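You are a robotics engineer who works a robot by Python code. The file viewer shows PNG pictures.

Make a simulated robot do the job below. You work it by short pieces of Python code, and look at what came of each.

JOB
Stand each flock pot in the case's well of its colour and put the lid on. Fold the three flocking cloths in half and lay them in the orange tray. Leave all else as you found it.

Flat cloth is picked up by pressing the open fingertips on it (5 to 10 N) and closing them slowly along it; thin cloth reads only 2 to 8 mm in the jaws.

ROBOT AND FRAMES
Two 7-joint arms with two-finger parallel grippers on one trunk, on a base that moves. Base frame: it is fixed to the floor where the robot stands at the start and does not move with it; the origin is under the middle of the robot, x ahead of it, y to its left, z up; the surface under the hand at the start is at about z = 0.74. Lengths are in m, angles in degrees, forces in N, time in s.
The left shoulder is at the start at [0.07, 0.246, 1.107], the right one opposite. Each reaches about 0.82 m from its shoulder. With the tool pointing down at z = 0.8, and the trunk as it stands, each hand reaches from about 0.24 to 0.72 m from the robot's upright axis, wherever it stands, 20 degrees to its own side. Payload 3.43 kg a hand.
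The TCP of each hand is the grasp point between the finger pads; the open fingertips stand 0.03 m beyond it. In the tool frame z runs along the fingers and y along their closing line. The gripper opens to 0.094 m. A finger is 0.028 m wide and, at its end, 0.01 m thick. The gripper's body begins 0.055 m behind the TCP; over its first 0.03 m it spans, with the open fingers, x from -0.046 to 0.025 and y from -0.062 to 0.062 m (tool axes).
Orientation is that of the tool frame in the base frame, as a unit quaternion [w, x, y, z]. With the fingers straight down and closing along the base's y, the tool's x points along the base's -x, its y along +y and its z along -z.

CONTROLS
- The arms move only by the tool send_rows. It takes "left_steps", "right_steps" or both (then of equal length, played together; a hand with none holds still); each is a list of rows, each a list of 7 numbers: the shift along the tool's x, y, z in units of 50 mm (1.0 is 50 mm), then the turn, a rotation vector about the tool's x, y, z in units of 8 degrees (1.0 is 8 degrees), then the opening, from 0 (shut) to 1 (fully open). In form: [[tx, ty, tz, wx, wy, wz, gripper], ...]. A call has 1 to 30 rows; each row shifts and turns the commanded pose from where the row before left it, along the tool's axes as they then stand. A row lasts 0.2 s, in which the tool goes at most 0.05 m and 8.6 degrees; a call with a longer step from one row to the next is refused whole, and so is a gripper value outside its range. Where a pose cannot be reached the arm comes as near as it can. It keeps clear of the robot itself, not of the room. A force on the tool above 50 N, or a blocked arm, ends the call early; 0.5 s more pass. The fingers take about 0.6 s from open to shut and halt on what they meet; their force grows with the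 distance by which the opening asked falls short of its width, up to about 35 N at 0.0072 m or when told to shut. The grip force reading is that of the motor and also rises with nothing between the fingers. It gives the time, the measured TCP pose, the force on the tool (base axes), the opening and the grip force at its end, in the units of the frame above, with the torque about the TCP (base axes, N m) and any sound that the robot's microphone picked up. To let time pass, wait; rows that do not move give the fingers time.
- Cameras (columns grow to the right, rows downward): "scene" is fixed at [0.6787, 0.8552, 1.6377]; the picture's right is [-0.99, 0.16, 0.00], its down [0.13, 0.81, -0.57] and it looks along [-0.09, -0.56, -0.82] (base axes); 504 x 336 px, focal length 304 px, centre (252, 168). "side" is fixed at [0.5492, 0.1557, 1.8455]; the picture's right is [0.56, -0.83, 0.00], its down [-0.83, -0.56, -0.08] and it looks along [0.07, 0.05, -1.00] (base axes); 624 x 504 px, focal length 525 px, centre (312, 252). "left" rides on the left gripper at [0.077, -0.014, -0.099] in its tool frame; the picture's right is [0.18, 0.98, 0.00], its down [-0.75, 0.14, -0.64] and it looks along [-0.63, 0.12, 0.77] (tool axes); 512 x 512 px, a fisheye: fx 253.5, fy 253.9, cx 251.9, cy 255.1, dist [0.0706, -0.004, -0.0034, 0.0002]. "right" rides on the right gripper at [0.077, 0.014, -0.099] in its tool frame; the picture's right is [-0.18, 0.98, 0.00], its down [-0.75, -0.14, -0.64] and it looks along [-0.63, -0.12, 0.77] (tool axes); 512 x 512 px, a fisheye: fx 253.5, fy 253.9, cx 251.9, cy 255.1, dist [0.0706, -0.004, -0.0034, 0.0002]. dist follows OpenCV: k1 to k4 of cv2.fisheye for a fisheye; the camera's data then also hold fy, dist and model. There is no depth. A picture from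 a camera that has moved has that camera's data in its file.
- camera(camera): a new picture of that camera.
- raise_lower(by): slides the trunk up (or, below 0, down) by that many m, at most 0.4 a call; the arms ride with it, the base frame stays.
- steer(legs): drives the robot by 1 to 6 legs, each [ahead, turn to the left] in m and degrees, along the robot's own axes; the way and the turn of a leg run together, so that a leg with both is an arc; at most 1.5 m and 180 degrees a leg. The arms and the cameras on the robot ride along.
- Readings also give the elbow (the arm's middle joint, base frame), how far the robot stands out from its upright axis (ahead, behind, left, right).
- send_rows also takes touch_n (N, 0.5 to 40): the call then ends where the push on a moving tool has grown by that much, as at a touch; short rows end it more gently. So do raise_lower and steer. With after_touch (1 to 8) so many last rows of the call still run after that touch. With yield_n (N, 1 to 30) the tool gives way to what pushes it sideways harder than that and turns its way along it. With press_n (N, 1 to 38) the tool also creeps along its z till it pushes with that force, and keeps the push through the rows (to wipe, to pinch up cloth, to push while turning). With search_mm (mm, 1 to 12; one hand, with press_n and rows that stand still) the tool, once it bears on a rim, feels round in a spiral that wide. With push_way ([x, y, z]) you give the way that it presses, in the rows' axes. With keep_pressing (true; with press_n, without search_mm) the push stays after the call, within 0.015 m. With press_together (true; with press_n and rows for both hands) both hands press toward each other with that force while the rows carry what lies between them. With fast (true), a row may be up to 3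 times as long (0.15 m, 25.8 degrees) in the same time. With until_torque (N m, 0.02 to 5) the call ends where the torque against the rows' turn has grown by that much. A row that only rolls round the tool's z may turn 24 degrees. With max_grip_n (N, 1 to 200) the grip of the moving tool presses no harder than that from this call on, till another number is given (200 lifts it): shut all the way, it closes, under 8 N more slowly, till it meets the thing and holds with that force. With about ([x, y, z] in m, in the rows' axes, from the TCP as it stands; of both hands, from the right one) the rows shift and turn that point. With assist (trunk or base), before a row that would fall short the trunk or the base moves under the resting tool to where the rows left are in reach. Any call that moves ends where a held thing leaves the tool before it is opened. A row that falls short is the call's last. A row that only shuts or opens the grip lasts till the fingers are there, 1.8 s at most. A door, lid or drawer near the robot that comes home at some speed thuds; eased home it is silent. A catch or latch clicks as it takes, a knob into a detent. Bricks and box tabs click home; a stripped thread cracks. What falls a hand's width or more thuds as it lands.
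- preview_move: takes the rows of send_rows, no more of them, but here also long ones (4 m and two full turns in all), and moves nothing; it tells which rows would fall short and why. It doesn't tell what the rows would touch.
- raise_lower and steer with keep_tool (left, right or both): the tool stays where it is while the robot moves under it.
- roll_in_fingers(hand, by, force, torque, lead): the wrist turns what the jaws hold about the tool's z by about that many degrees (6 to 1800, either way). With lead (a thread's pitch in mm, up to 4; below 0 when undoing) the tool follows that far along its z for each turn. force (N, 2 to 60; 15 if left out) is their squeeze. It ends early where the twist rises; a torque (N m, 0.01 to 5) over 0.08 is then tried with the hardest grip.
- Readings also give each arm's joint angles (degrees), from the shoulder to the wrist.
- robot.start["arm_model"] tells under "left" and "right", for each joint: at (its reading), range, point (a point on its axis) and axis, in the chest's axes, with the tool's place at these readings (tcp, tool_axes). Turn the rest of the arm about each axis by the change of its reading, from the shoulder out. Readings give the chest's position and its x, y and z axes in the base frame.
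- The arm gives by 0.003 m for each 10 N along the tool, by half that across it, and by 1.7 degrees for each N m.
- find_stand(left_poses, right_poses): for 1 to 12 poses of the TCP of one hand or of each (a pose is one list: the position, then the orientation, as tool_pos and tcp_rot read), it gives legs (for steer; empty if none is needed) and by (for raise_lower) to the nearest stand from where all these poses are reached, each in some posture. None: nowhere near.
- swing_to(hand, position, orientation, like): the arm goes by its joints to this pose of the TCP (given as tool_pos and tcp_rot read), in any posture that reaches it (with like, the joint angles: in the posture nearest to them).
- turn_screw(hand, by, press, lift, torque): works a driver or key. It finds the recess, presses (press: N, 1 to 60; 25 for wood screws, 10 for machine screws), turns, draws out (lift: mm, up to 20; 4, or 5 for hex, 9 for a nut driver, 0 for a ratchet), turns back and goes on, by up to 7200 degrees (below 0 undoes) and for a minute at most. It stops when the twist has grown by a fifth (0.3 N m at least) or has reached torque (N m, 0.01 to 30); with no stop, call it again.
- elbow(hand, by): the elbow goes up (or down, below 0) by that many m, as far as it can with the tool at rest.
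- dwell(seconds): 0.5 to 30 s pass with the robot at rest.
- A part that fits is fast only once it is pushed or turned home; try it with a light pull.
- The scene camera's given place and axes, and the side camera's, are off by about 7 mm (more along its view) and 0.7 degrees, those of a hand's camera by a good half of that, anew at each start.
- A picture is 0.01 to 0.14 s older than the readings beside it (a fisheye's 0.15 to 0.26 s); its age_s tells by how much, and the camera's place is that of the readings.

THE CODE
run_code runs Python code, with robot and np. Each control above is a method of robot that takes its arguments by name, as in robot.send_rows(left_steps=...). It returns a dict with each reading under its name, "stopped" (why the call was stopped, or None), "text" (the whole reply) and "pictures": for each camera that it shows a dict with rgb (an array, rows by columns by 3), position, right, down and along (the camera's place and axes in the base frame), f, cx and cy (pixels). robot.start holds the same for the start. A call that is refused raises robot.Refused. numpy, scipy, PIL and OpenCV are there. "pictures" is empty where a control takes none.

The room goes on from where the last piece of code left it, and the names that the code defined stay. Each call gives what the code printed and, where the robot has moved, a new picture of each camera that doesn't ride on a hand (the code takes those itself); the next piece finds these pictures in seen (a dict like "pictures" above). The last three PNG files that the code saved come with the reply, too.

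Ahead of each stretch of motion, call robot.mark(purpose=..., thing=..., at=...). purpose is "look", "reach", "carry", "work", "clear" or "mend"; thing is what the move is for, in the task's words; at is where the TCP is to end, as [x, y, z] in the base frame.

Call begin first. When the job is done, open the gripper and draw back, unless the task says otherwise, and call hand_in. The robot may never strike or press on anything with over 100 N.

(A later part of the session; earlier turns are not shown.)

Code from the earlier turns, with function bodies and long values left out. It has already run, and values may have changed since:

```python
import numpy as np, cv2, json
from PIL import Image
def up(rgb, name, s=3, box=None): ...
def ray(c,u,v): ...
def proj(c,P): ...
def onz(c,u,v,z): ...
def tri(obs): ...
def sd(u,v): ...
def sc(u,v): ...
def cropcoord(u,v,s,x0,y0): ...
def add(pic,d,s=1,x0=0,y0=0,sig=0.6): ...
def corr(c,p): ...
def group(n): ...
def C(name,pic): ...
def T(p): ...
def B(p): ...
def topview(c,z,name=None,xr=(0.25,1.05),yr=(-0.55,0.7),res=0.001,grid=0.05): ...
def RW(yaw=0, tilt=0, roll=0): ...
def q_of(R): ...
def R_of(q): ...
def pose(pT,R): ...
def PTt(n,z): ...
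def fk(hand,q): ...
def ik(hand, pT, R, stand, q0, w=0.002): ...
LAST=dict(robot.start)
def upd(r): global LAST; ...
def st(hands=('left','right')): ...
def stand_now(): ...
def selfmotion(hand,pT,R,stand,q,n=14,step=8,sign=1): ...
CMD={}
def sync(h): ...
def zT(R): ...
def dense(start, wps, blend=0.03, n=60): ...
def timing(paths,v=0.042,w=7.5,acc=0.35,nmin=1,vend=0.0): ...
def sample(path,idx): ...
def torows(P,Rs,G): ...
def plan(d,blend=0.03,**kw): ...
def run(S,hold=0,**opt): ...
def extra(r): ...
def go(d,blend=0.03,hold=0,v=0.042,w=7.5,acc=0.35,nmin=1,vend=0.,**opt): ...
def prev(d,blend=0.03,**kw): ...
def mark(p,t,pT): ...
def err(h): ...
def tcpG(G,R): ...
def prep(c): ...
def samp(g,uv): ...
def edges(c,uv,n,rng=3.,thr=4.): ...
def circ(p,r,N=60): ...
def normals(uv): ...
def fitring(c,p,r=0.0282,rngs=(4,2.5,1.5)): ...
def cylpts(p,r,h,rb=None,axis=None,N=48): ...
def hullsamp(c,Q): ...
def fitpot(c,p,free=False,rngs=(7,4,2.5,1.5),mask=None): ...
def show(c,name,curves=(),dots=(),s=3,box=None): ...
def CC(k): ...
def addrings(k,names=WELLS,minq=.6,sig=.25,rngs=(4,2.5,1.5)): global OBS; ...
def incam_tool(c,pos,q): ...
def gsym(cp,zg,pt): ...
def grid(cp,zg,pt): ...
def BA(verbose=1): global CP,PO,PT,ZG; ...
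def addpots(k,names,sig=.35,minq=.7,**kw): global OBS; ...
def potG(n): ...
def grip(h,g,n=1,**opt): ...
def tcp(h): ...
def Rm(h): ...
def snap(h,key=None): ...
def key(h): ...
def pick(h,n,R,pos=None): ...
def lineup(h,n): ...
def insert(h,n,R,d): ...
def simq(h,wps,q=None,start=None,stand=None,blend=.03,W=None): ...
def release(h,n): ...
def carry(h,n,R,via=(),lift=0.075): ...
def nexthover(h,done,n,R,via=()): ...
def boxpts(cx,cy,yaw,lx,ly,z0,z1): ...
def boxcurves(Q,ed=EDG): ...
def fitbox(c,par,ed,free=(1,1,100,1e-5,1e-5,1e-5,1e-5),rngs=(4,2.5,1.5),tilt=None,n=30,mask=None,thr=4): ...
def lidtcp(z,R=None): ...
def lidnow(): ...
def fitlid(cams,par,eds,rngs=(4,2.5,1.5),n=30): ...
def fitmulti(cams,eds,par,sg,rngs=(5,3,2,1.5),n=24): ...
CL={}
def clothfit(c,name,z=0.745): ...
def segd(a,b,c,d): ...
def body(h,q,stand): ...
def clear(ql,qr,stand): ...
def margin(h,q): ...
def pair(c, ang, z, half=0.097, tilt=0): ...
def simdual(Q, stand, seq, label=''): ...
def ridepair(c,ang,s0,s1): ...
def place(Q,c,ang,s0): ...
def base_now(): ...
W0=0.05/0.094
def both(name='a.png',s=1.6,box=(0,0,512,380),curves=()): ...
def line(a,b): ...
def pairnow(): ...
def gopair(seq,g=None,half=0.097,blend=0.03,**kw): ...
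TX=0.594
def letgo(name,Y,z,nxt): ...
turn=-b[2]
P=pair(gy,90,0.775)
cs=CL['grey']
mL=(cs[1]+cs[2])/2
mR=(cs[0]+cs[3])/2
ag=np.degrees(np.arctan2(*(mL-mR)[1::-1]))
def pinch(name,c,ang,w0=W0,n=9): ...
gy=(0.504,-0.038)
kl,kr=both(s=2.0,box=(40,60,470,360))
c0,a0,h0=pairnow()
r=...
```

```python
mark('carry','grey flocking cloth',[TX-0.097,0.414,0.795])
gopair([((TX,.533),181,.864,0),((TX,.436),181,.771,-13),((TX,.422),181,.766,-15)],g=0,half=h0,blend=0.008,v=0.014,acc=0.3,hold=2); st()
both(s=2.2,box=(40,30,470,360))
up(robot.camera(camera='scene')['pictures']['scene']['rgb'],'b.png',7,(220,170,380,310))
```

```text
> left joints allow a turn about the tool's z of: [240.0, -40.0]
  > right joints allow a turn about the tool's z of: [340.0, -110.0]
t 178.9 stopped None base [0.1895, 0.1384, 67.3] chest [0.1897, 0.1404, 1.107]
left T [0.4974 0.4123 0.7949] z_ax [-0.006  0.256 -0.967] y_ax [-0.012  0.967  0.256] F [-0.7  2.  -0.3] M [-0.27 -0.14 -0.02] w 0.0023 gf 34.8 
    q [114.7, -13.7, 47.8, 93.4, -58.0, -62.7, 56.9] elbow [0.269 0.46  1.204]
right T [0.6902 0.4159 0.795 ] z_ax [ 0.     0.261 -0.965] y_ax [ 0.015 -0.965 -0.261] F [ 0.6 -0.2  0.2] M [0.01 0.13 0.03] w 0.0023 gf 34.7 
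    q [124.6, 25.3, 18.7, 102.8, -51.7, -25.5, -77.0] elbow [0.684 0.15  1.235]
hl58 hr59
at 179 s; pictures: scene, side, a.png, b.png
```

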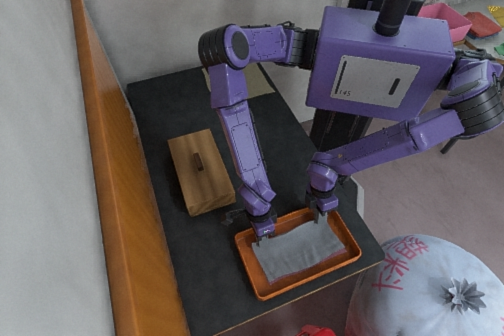

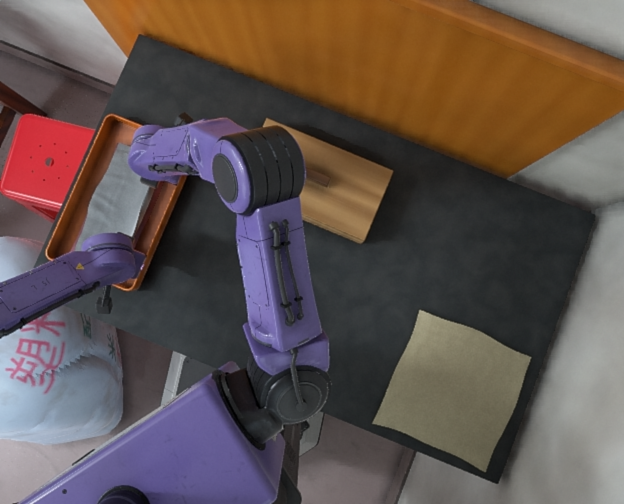

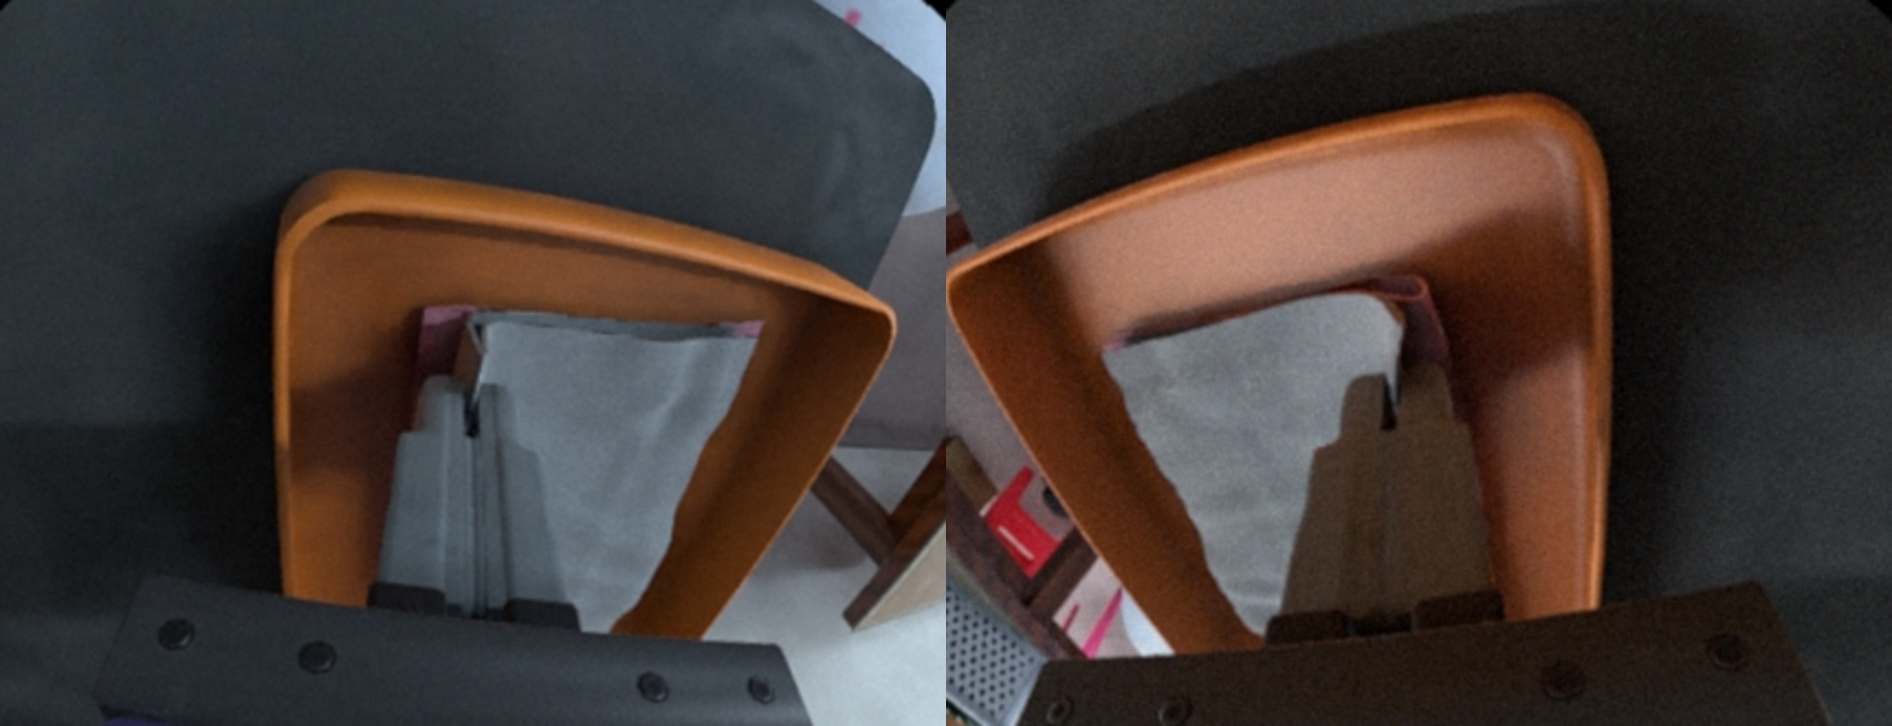

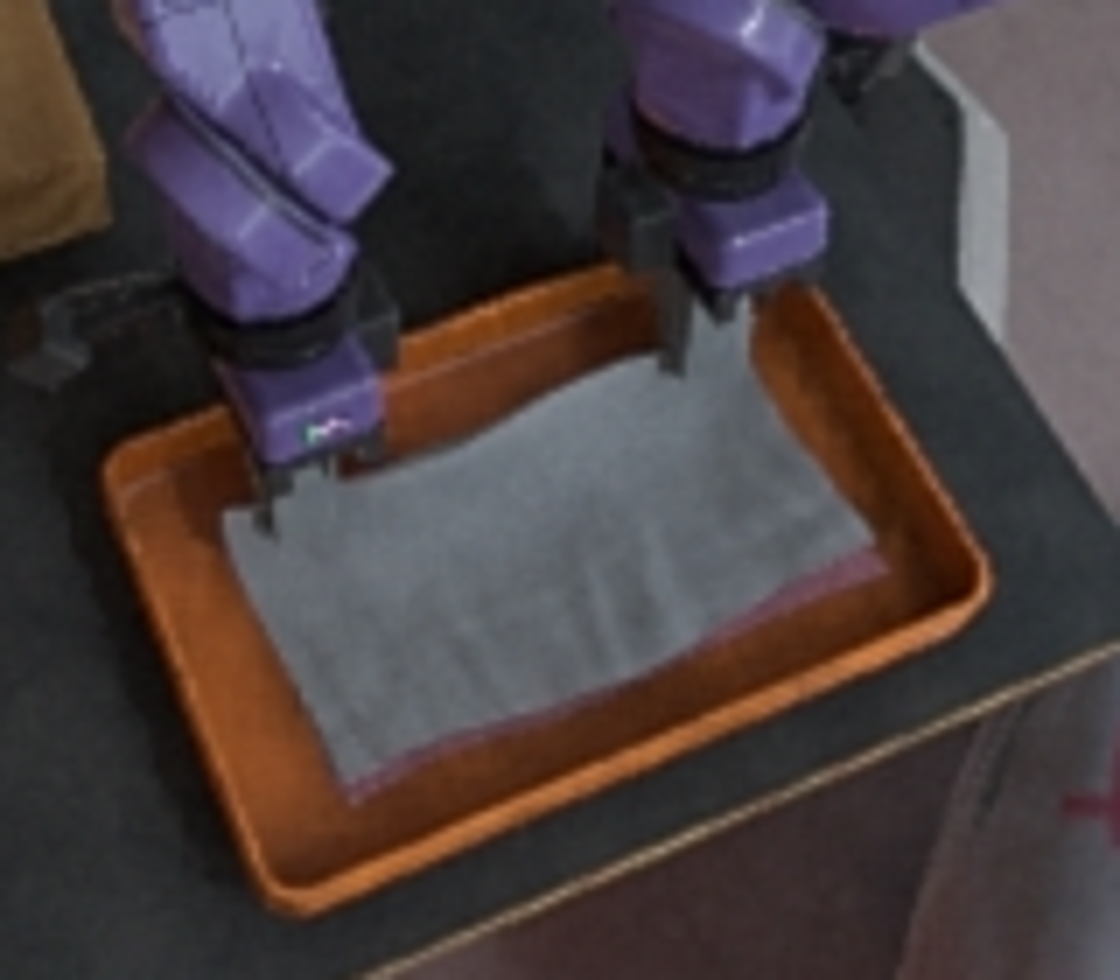

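```python
cs=CL['tan']; mN=(cs[0]+cs[1])/2; mF=(cs[2]+cs[3])/2; at=np.degrees(np.arctan2(*(mF-mN)[1::-1])); tn=tuple(((mN+mF)/2)[:2]+[0.005,0]); print(tn,at)
b=base_now(); sN=stand_now(); Qn={h:LAST[h+'_joint angles'] for h in('left','right')}
for hd in(-42,-50):
    STN=(b[0],b[1],hd,1.107); cn,an=ridepair(tn,at,STN,(*b,1.107)); print(hd,np.round(cn,3),an)
    Qs=simdual(Qn,sN,[((TX,.422),181,.766,-15),((TX,.406),181,.83,-10),(cn,an,.875,0)],'retreat')
    Qs=simdual(Qs,STN,[(tn,at,.875,0),(tn,at,.742,0)],'tan down')
    cin=(b[0]+0.43*np.cos(np.radians(hd-3)),b[1]+0.43*np.sin(np.radians(hd-3))); print(np.round(cin,3))
    Qs=simdual(Qs,STN,[(tn,at,.742,0),(tn,at,.87,0),(cin,hd+75,.918,0)],'tan up')
    c2,a2=ridepair(cin,hd+75,STN,(*b,1.107))
    Qs=simdual(Qs,sN,[(c2,a2,.918,0),((TX,.535),181,.915,0),((TX,.535),181,.87,0),((TX,.425),181,.775,-15),((TX,.41),181,.85,-10)],'place')
```

```text
(np.float64(0.5103942461872332), np.float64(-0.31038153049018846)) -0.8606439077304623
-42 [0.577 0.449] 97.03935609226954
retreat err 0.0 gap 0.064 ('wr', 'wr') wallY -0.04 {'left': (9, 2), 'right': (16, 1)} 
    L [ 99.   0.  73.  59. -45. -97. -53.] R [154.   2.  14. 122.  -4. -40.  -7.]
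tan down err 0.0 gap 0.064 ('wr', 'wr') wallY -0.387 {'left': (18, 2), 'right': (16, 1)} 
    L [ 85.  -5.  68.  49. -56. -84. -62.] R [131.  -5.  10. 115. -10. -19. -11.]
[ 0.517 -0.206]
tan up err 0.0 gap 0.064 ('wr', 'wr') wallY -0.387 {'left': (18, 2), 'right': (13, 1)} 
    L [119.  29.  64. 106. -43. -87. -11.] R [157.   6.  26. 121.  -9. -50. -22.]
place err 0.0 gap 0.064 ('wr', 'wr') wallY -0.04 {'left': (9, 2), 'right': (12, 1)} 
    L [124.  -6.  56.  98. -46. -69.  51.] R [137.  28.  20. 105. -38. -43. -79.]
-50 [0.525 0.496] 105.03935609226954
retreat err 0.0 gap 0.064 ('wr', 'wr') wallY -0.04 {'left': (9, 2), 'right': (20, 2)} 
    L [102.  14.  70.  73. -45. -93. -49.] R [149.  -3.  22. 113.  -2. -44.  -7.]
tan down err 0.0 gap 0.064 ('wr', 'wr') wallY -0.387 {'left': (33, 2), 'right': (12, 2)} 
    L [ 89.  10.  65.  65. -58. -79. -55.] R [129. -11.  16. 107.  -9. -25. -10.]
[ 0.472 -0.245]
tan up err 0.0 gap 0.064 ('wr', 'wr') wallY -0.387 {'left': (33, 2), 'right': (12, 2)} 
    L [120.  28.  63. 106. -42. -86. -12.] R [157.   7.  26. 121. -10. -50. -22.]
place err 0.0 gap 0.064 ('wr', 'wr') wallY -0.04 {'left': (8, 2), 'right': (12, 1)} 
    L [124.  -7.  55.  98. -45. -68.  50.] R [137.  28.  20. 105. -38. -44. -79.]
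at 179 s; pictures: none, as the robot has not moved
```

```python
HD=-47; STN=(b[0],b[1],HD,1.107); cn,an=ridepair(tn,at,STN,(*b,1.107))
letgo('grey',0.422,0.766,(cn,an,0.875,0,W0)); st()
both(s=1.8,box=(0,0,512,380))
up(robot.camera(camera='scene')['pictures']['scene']['rgb'],'b.png',7,(220,170,380,310))
```

```text
> left joints allow a turn about the tool's z of: [240.0, -40.0]
  > right joints allow a turn about the tool's z of: [340.0, -110.0]
  > left joints allow a turn about the tool's z of: [130.0, -260.0]
  > right joints allow a turn about the tool's z of: [80.0, -220.0]
t 183.3 stopped None base [0.1895, 0.1384, 67.3] chest [0.1899, 0.1404, 1.1065]
left T [0.5245 0.573  0.9044] z_ax [-0.001  0.001 -1.   ] y_ax [ 0.978  0.211 -0.001] F [ 0.3 -0.2 -0.2] M [ 0.02 -0.    0.03] w 0.0483 gf 0.1 
    q [100.9, 9.0, 71.3, 68.3, -45.2, -94.2, -49.5] elbow [0.195 0.543 1.152]
right T [0.5653 0.3841 0.9054] z_ax [ 0.    -0.003 -1.   ] y_ax [-0.977 -0.212  0.001] F [0.5 0.3 0.1] M [-0.05  0.07 -0.01] w 0.0483 gf 0.0 
    q [151.4, -1.2, 19.0, 116.6, -2.4, -42.6, -7.2] elbow [0.535 0.164 1.347]
hl60 hr61
at 183 s; pictures: scene, side, a.png, b.png
```

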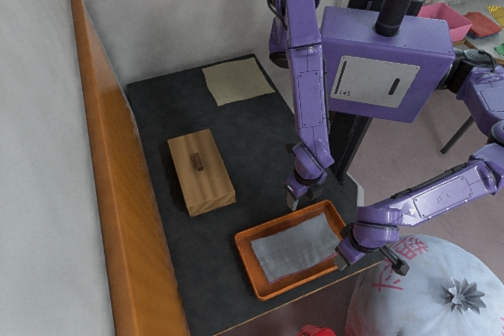

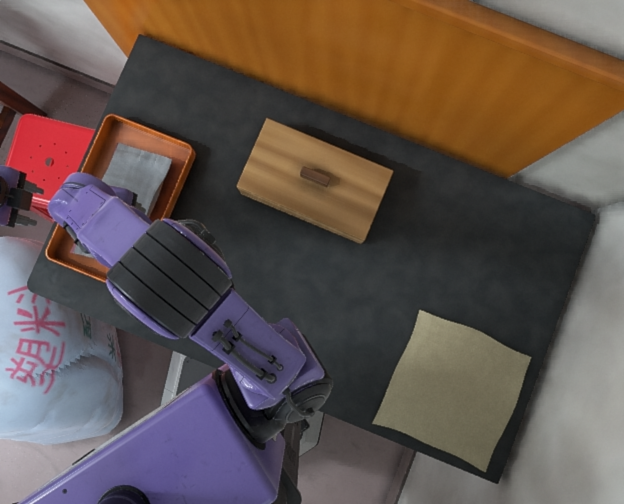

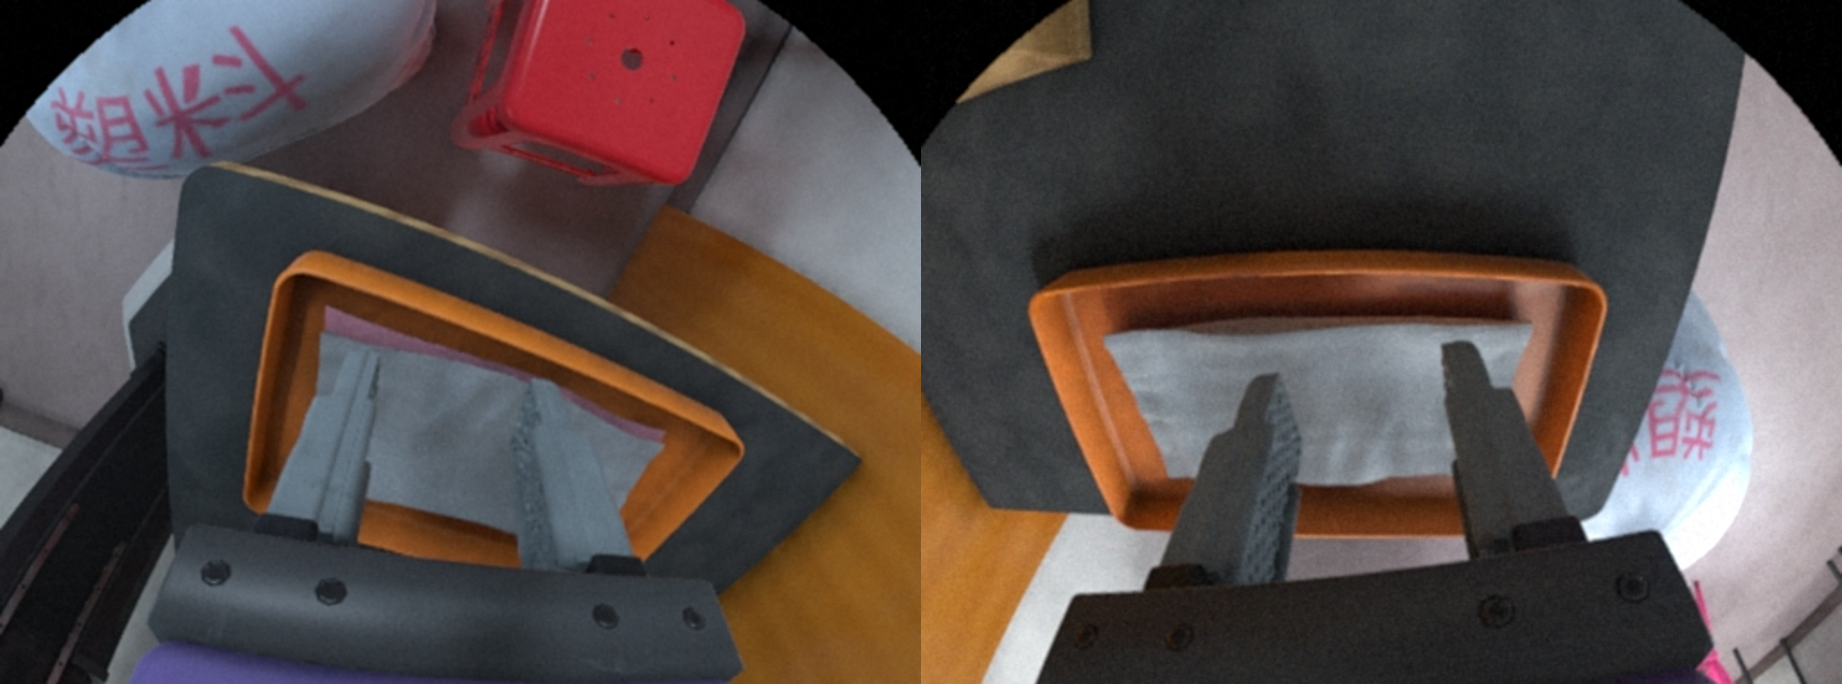

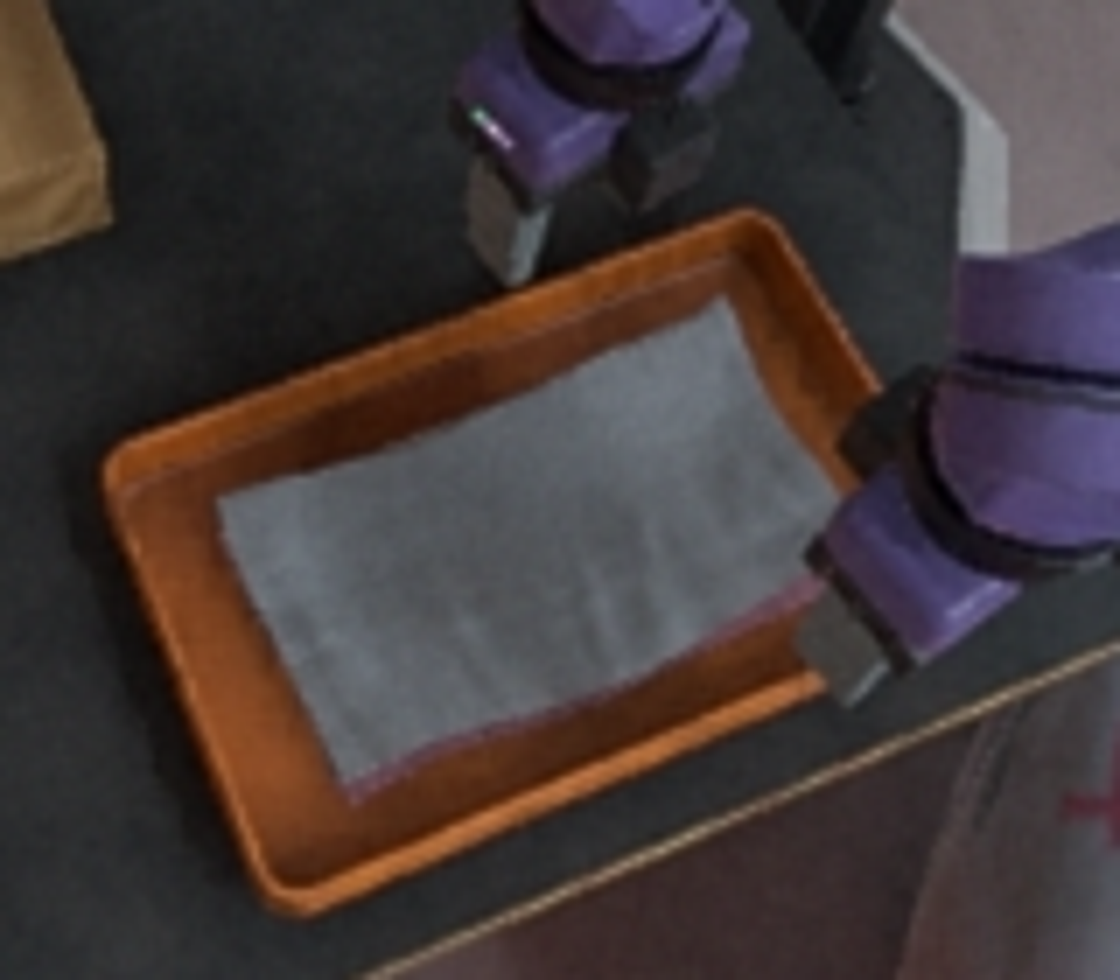

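```python
P=pair(tn,at,0.778); mark('reach','tan flocking cloth',P['left'][0])
r=upd(robot.steer(legs=[[0.0,float(HD-b[2])]])); extra(r); sync('left'); sync('right'); print(base_now(),pairnow())
if not r['stopped']:
    gopair([(tn,at,0.778,0)],g=W0,v=0.03,hold=2); st()
    both(curves=[line(mN,mF)]+[line(cs[i],cs[(i+1)%4]) for i in range(4)],s=1.8)
    pc=robot.camera(camera='side')['pictures']['side']; pd=robot.camera(camera='scene')['pictures']['scene']
    Image.fromarray(np.hstack([topview(C('side',pc),0.752,None,(0.42,0.78),(0.35,0.59),0.0004),topview(C('scene',pd),0.752,None,(0.42,0.78),(0.35,0.59),0.0004)])).save('b.png')
```

```text
[  0.2154   0.1025 -47.7   ] (array([ 0.5032, -0.3112,  0.8752]), np.float64(358.5413271998568), np.float64(0.09676269665092989))
  > left joints allow a turn about the tool's z of: [120.0, -260.0]
  > right joints allow a turn about the tool's z of: [50.0, -220.0]
t 190.1 stopped None base [0.1908, 0.1431, -36.3] chest [0.1894, 0.1401, 1.1082]
left T [ 0.6075 -0.3119  0.8074] z_ax [-0.002  0.004 -1.   ] y_ax [-0.015 -1.    -0.004] F [-0.3 -0.5 -0.1] M [ 0.06 -0.04  0.02] w 0.0483 gf 0.2 
    q [91.1, 7.1, 67.6, 63.3, -54.2, -84.1, -54.7] elbow [0.645 0.005 1.102]
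right T [ 0.4143 -0.3091  0.8078] z_ax [-0.004  0.002 -1.   ] y_ax [0.021 1.    0.002] F [0.6 0.2 0. ] M [-0.01  0.08  0.01] w 0.0483 gf 0.0 
    q [135.1, -7.4, 15.8, 111.3, -7.4, -28.4, -9.6] elbow [ 0.261 -0.252  1.291]
hl62 hr63
at 190 s; pictures: scene, side, a.png, b.png
```

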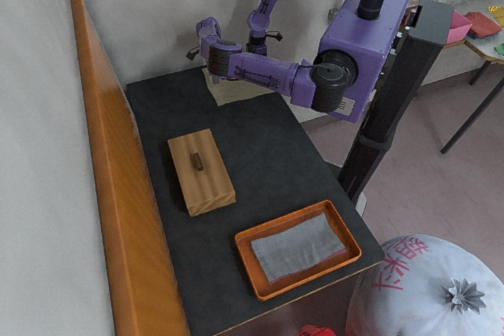

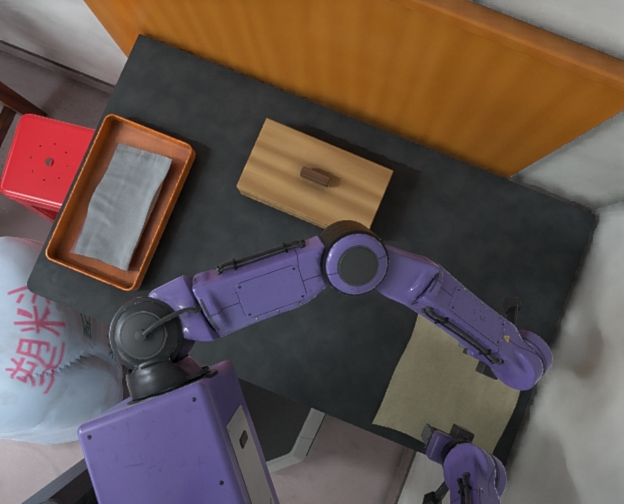

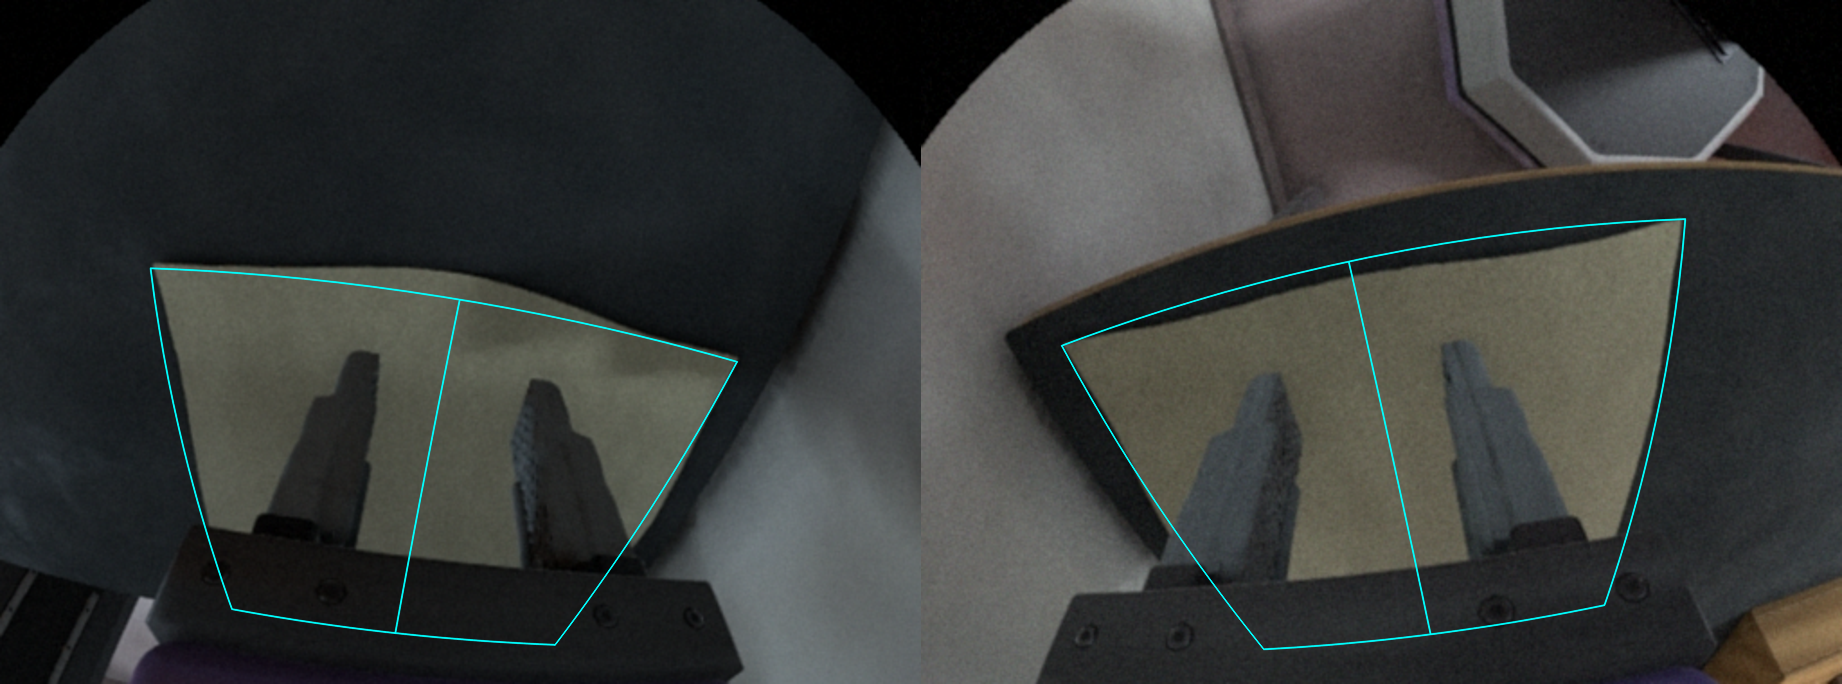

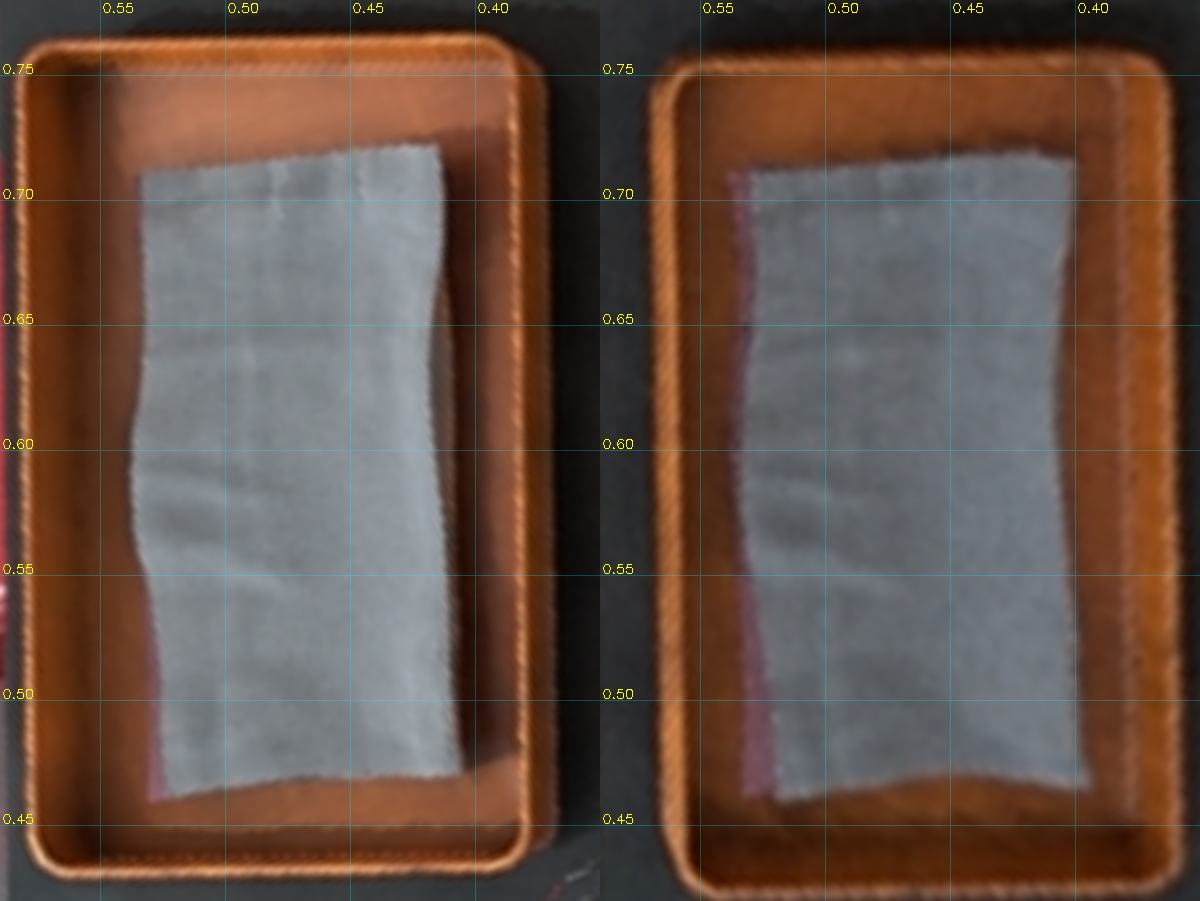

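```python
tn=(0.511,-0.311)
pinch('tan',tn,at)
kl,kr=both(s=2.0,box=(40,60,470,360))
sN=stand_now(); b=base_now(); Qn={h:LAST[h+'_joint angles'] for h in('left','right')}
cin=(b[0]+0.42*np.cos(np.radians(b[2]-3)),b[1]+0.42*np.sin(np.radians(b[2]-3))); ain=b[2]+85
Qs=simdual(Qn,sN,[(tn,at,.742,0),(tn,at,.87,0),(cin,ain,.925,0)],'tan up')
S2=(b[0],b[1],62,1.107); c2,a2=ridepair(cin,ain,sN,S2); print(cin,c2,a2)
Qs=simdual(Qs,S2,[(c2,a2,.925,0),((TX,.408),181,.915,0),((TX,.412),181,.882,0),((TX,.522),181,.765,12),((TX,.53),181,.85,8)],'place')
```

```text
> left joints allow a turn about the tool's z of: [120.0, -260.0]
  > right joints allow a turn about the tool's z of: [60.0, -210.0]
  > left joints allow a turn about the tool's z of: [120.0, -260.0]
  > right joints allow a turn about the tool's z of: [60.0, -210.0]
t 198.1 stopped None base [0.1908, 0.1431, -36.3] chest [0.1881, 0.1411, 1.1082]
left T [ 0.6072 -0.3115  0.7714] z_ax [-0.001 -0.008 -1.   ] y_ax [-0.013 -1.     0.008] F [-1.3  0.8  6. ] M [ 0.11 -0.02  0.02] w 0.0023 gf 34.6 
    q [87.9, 5.4, 65.1, 60.4, -56.6, -78.9, -57.3] elbow [ 0.638 -0.     1.085]
right T [ 0.414  -0.3088  0.7714] z_ax [ 0.005 -0.007 -1.   ] y_ax [ 0.007  1.    -0.007] F [ 1.4 -1.3  7.8] M [-0.01 -0.02  0.03] w 0.0023 gf 35.1 
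    q [128.9, -9.5, 14.0, 108.7, -9.4, -23.2, -10.9] elbow [ 0.28  -0.257  1.264]
hl64 hr65
tan up err 0.0 gap 0.064 ('wr', 'wr') wallY -0.387 {'left': (28, 2), 'right': (14, 1)} 
    L [125.  30.  60. 112. -41. -83.  -1.] R [156.   9.  28. 119. -12. -53. -29.]
(np.float64(0.48134047202964864), np.float64(-0.22244910354110142)) (np.float64(0.42921479950355956), np.float64(0.46498827424294753)) 147.0083608309369
place err 0.0 gap 0.064 ('wr', 'wr') wallY -0.011 {'left': (16, 2), 'right': (14, 1)} 
    L [108.   0.  57.  71. -28. -81.  18.] R [115.  14.  30.  64. -15. -83. -73.]
at 198 s; pictures: scene, side, a.png
```

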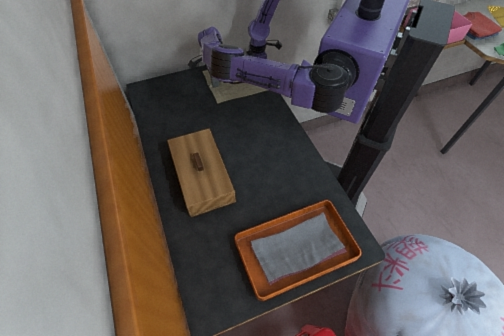

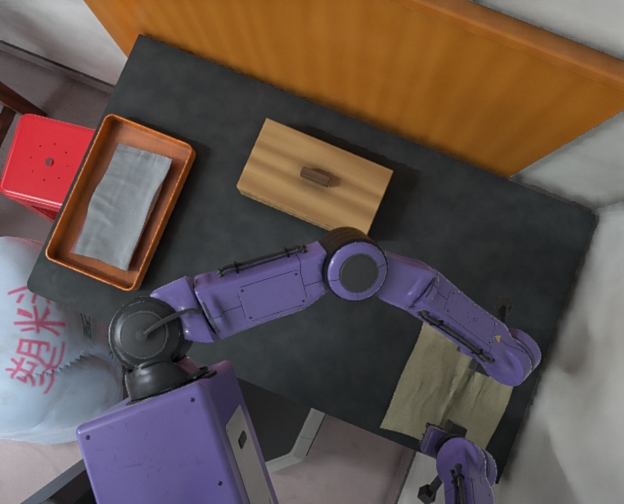

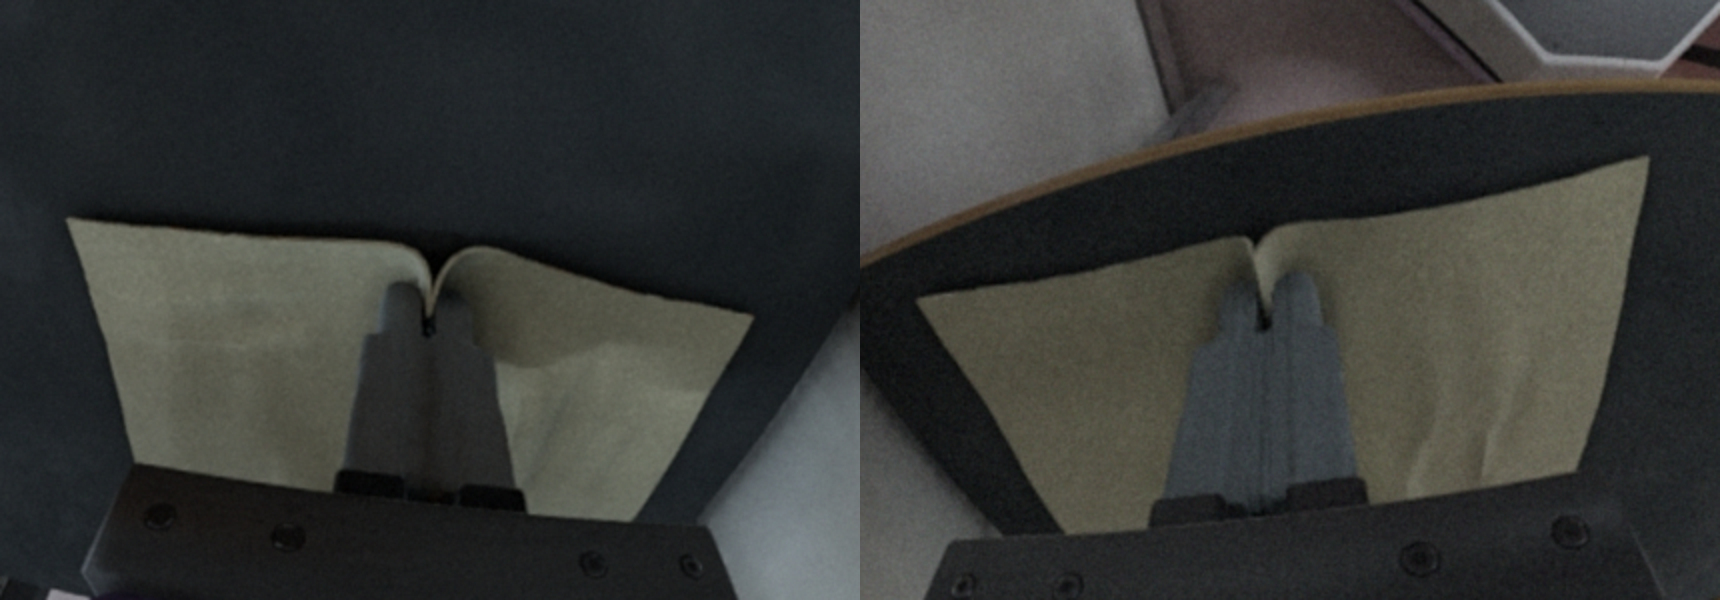

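```python
for k,us in((kl,[(67,218),(753,317)]),(kr,[(917-860,298),(1649-860,156)])):
    print(k,[T(onz(CC(k),*cropcoord(*u,2.0,40,60),0.744)) for u in us])
sync('left');sync('right'); c0,a0,h0=pairnow(); a0=(a0+180)%360-180; print(c0,a0,h0)
cin=(b[0]+0.43*np.cos(np.radians(b[2]-7)),b[1]+0.43*np.sin(np.radians(b[2]-7))); ain=b[2]+88
Qs=simdual(Qn,sN,[(tn,at,.742,0),(tn,at,.87,0),(cin,ain,.925,0)],'tan up')
mark('work','tan flocking cloth (fold)',pair(cin,ain,0.925)['left'][0])
gopair([(c0[:2],a0,0.885,0),(cin,ain,0.925,0)],g=0,half=h0,v=0.024,w=5,acc=0.25,blend=0.025)
print(LAST['left_gripper_width'],LAST['right_gripper_width'])
if min(LAST['left_gripper_width'],LAST['right_gripper_width'])>0.001 and not LAST['stopped']:
    mark('carry','tan flocking cloth',[TX-0.097,0.528,0.794])
    r=upd(robot.steer(legs=[[0.0,float(61-b[2])]])); extra(r); sync('left'); sync('right'); print(base_now())
    c1,a1,h1=pairnow(); print(c1,a1,h1)
    if not r['stopped']:
        gopair([((TX,.412),181,.92,0),((TX,.412),181,.898,0)],g=0,half=h0,blend=0.012,v=0.025,w=5,acc=0.2,hold=4); st()
both(s=2.2,box=(70,30,440,360))
```

```text
hl64 [array([ 0.6316, -0.2023,  0.744 ]), array([ 0.6327, -0.4225,  0.744 ])]
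hr65 [array([ 0.3798, -0.4171,  0.744 ]), array([ 0.3783, -0.2012,  0.744 ])]
[ 0.5107 -0.3104  0.7414] -0.795084218815191 0.09651134553643857
tan up err 0.0 gap 0.064 ('wr', 'wr') wallY -0.388 {'left': (28, 2), 'right': (14, 1)} 
    L [125.  24.  61. 109. -39. -82.   3.] R [156.  13.  24. 119. -15. -54. -35.]
  > left joints allow a turn about the tool's z of: [220.0, -220.0]
  > right joints allow a turn about the tool's z of: [130.0, -220.0]
0.0023 0.0023
[ 0.2139  0.0998 59.9   ]
[0.4695 0.4458 0.9219] 147.483540812277 0.0963286489705637
  > left joints allow a turn about the tool's z of: [260.0, -70.0]
  > right joints allow a turn about the tool's z of: [220.0, -120.0]
t 210.7 stopped None base [0.19, 0.1401, 71.3] chest [0.1894, 0.1403, 1.1069]
left T [0.4985 0.4103 0.9279] z_ax [ 0.  0. -1.] y_ax [-0.015  1.     0.   ] F [ 1.9 -0.5 -0.3] M [ 0.07 -0.05 -0.03] w 0.0021 gf 35.2 
    q [125.2, -4.9, 59.0, 91.1, -29.7, -72.6, 36.4] elbow [0.2   0.469 1.26 ]
right T [0.6908 0.4129 0.9277] z_ax [ 0.001  0.006 -1.   ] y_ax [ 0.017 -1.    -0.006] F [-1.5  0.3  0.6] M [-0.04  0.09 -0.03] w 0.0025 gf 35.1 
    q [141.9, 30.0, 21.0, 102.3, -28.3, -64.4, -73.6] elbow [0.669 0.125 1.292]
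hl66 hr67
at 211 s; pictures: scene, side, a.png
```

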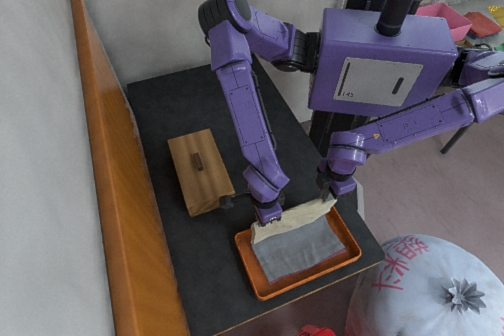

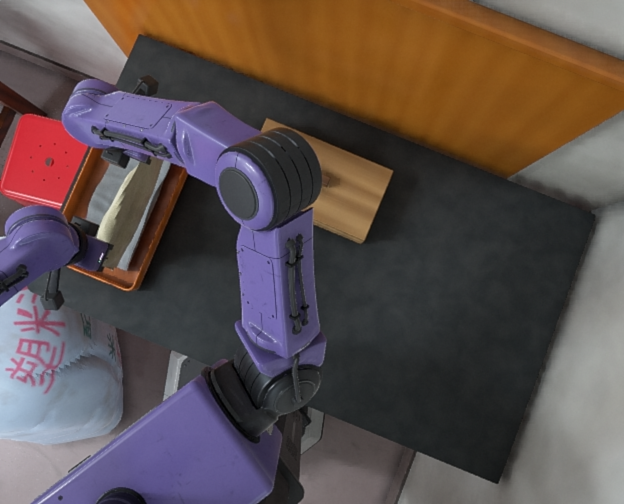

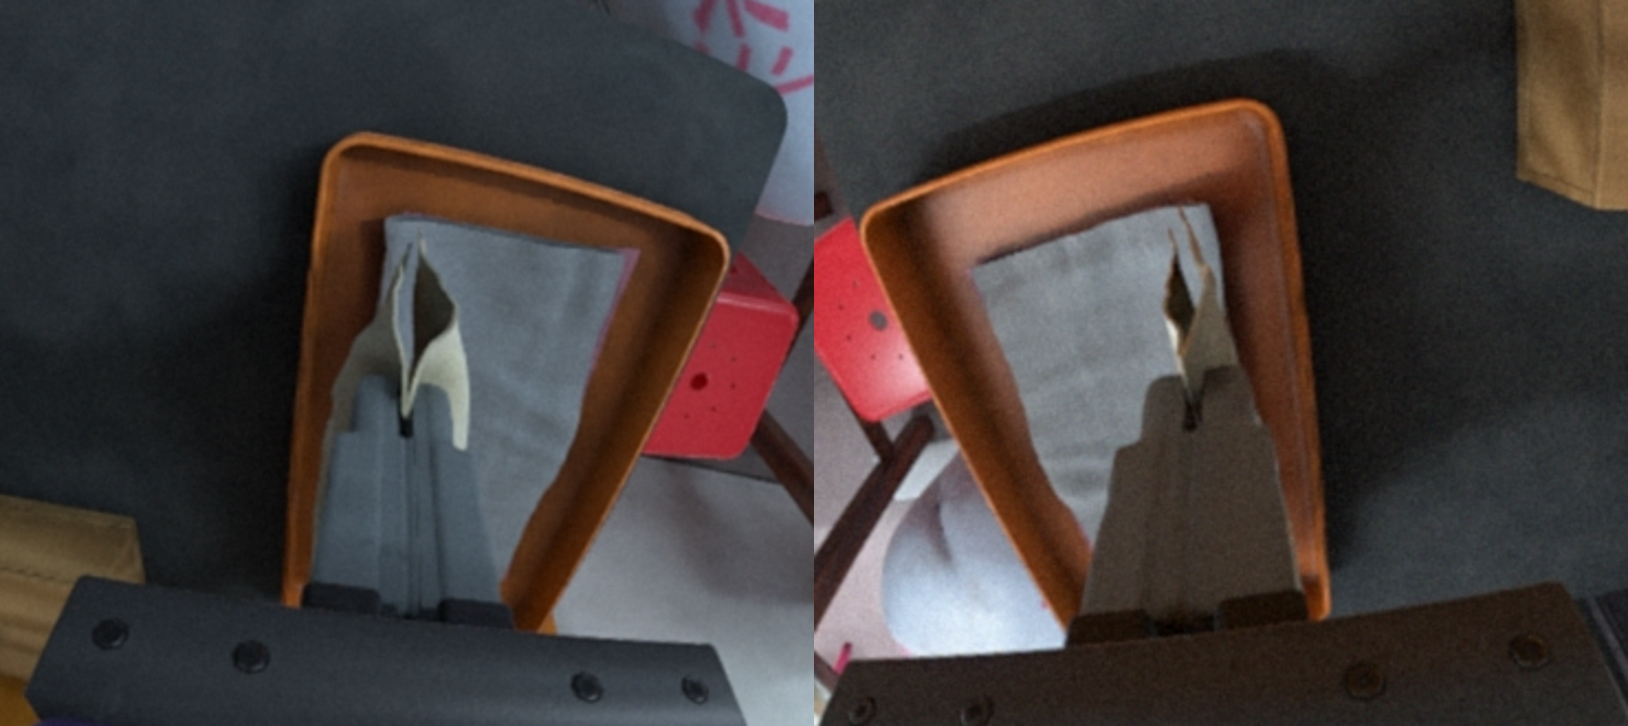

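```python
mark('carry','tan flocking cloth',[TX-0.097,0.53,0.795])
gopair([((TX,.418),181,.881,0),((TX,.510),181,.775,10),((TX,.524),181,.766,12)],g=0,half=h0,blend=0.008,v=0.014,acc=0.3,hold=2); st()
both(s=2.2,box=(40,30,470,360))
up(robot.camera(camera='side')['pictures']['side']['rgb'],'b.png',6,(30,100,215,300))
```

```text
> left joints allow a turn about the tool's z of: [200.0, -180.0]
  > right joints allow a turn about the tool's z of: [270.0, -110.0]
t 214.6 stopped None base [0.19, 0.1401, 71.3] chest [0.1893, 0.1402, 1.107]
left T [0.4983 0.5283 0.7948] z_ax [ 0.007 -0.204 -0.979] y_ax [-0.014  0.979 -0.205] F [ 3.3 -1.6 -0.4] M [0.26 0.03 0.01] w 0.0021 gf 35.1 
    q [98.6, -0.2, 52.7, 65.9, -30.5, -72.9, 11.1] elbow [0.201 0.522 1.132]
right T [0.6905 0.531  0.7951] z_ax [ 0.007 -0.204 -0.979] y_ax [ 0.012 -0.979  0.205] F [-2.5 -0.5  0.9] M [ 0.1  -0.01 -0.03] w 0.0025 gf 34.4 
    q [100.6, 6.3, 29.1, 49.1, -14.1, -83.1, -75.6] elbow [0.621 0.279 1.135]
hl68 hr69
at 217 s; pictures: scene, side, a.png, b.png
```

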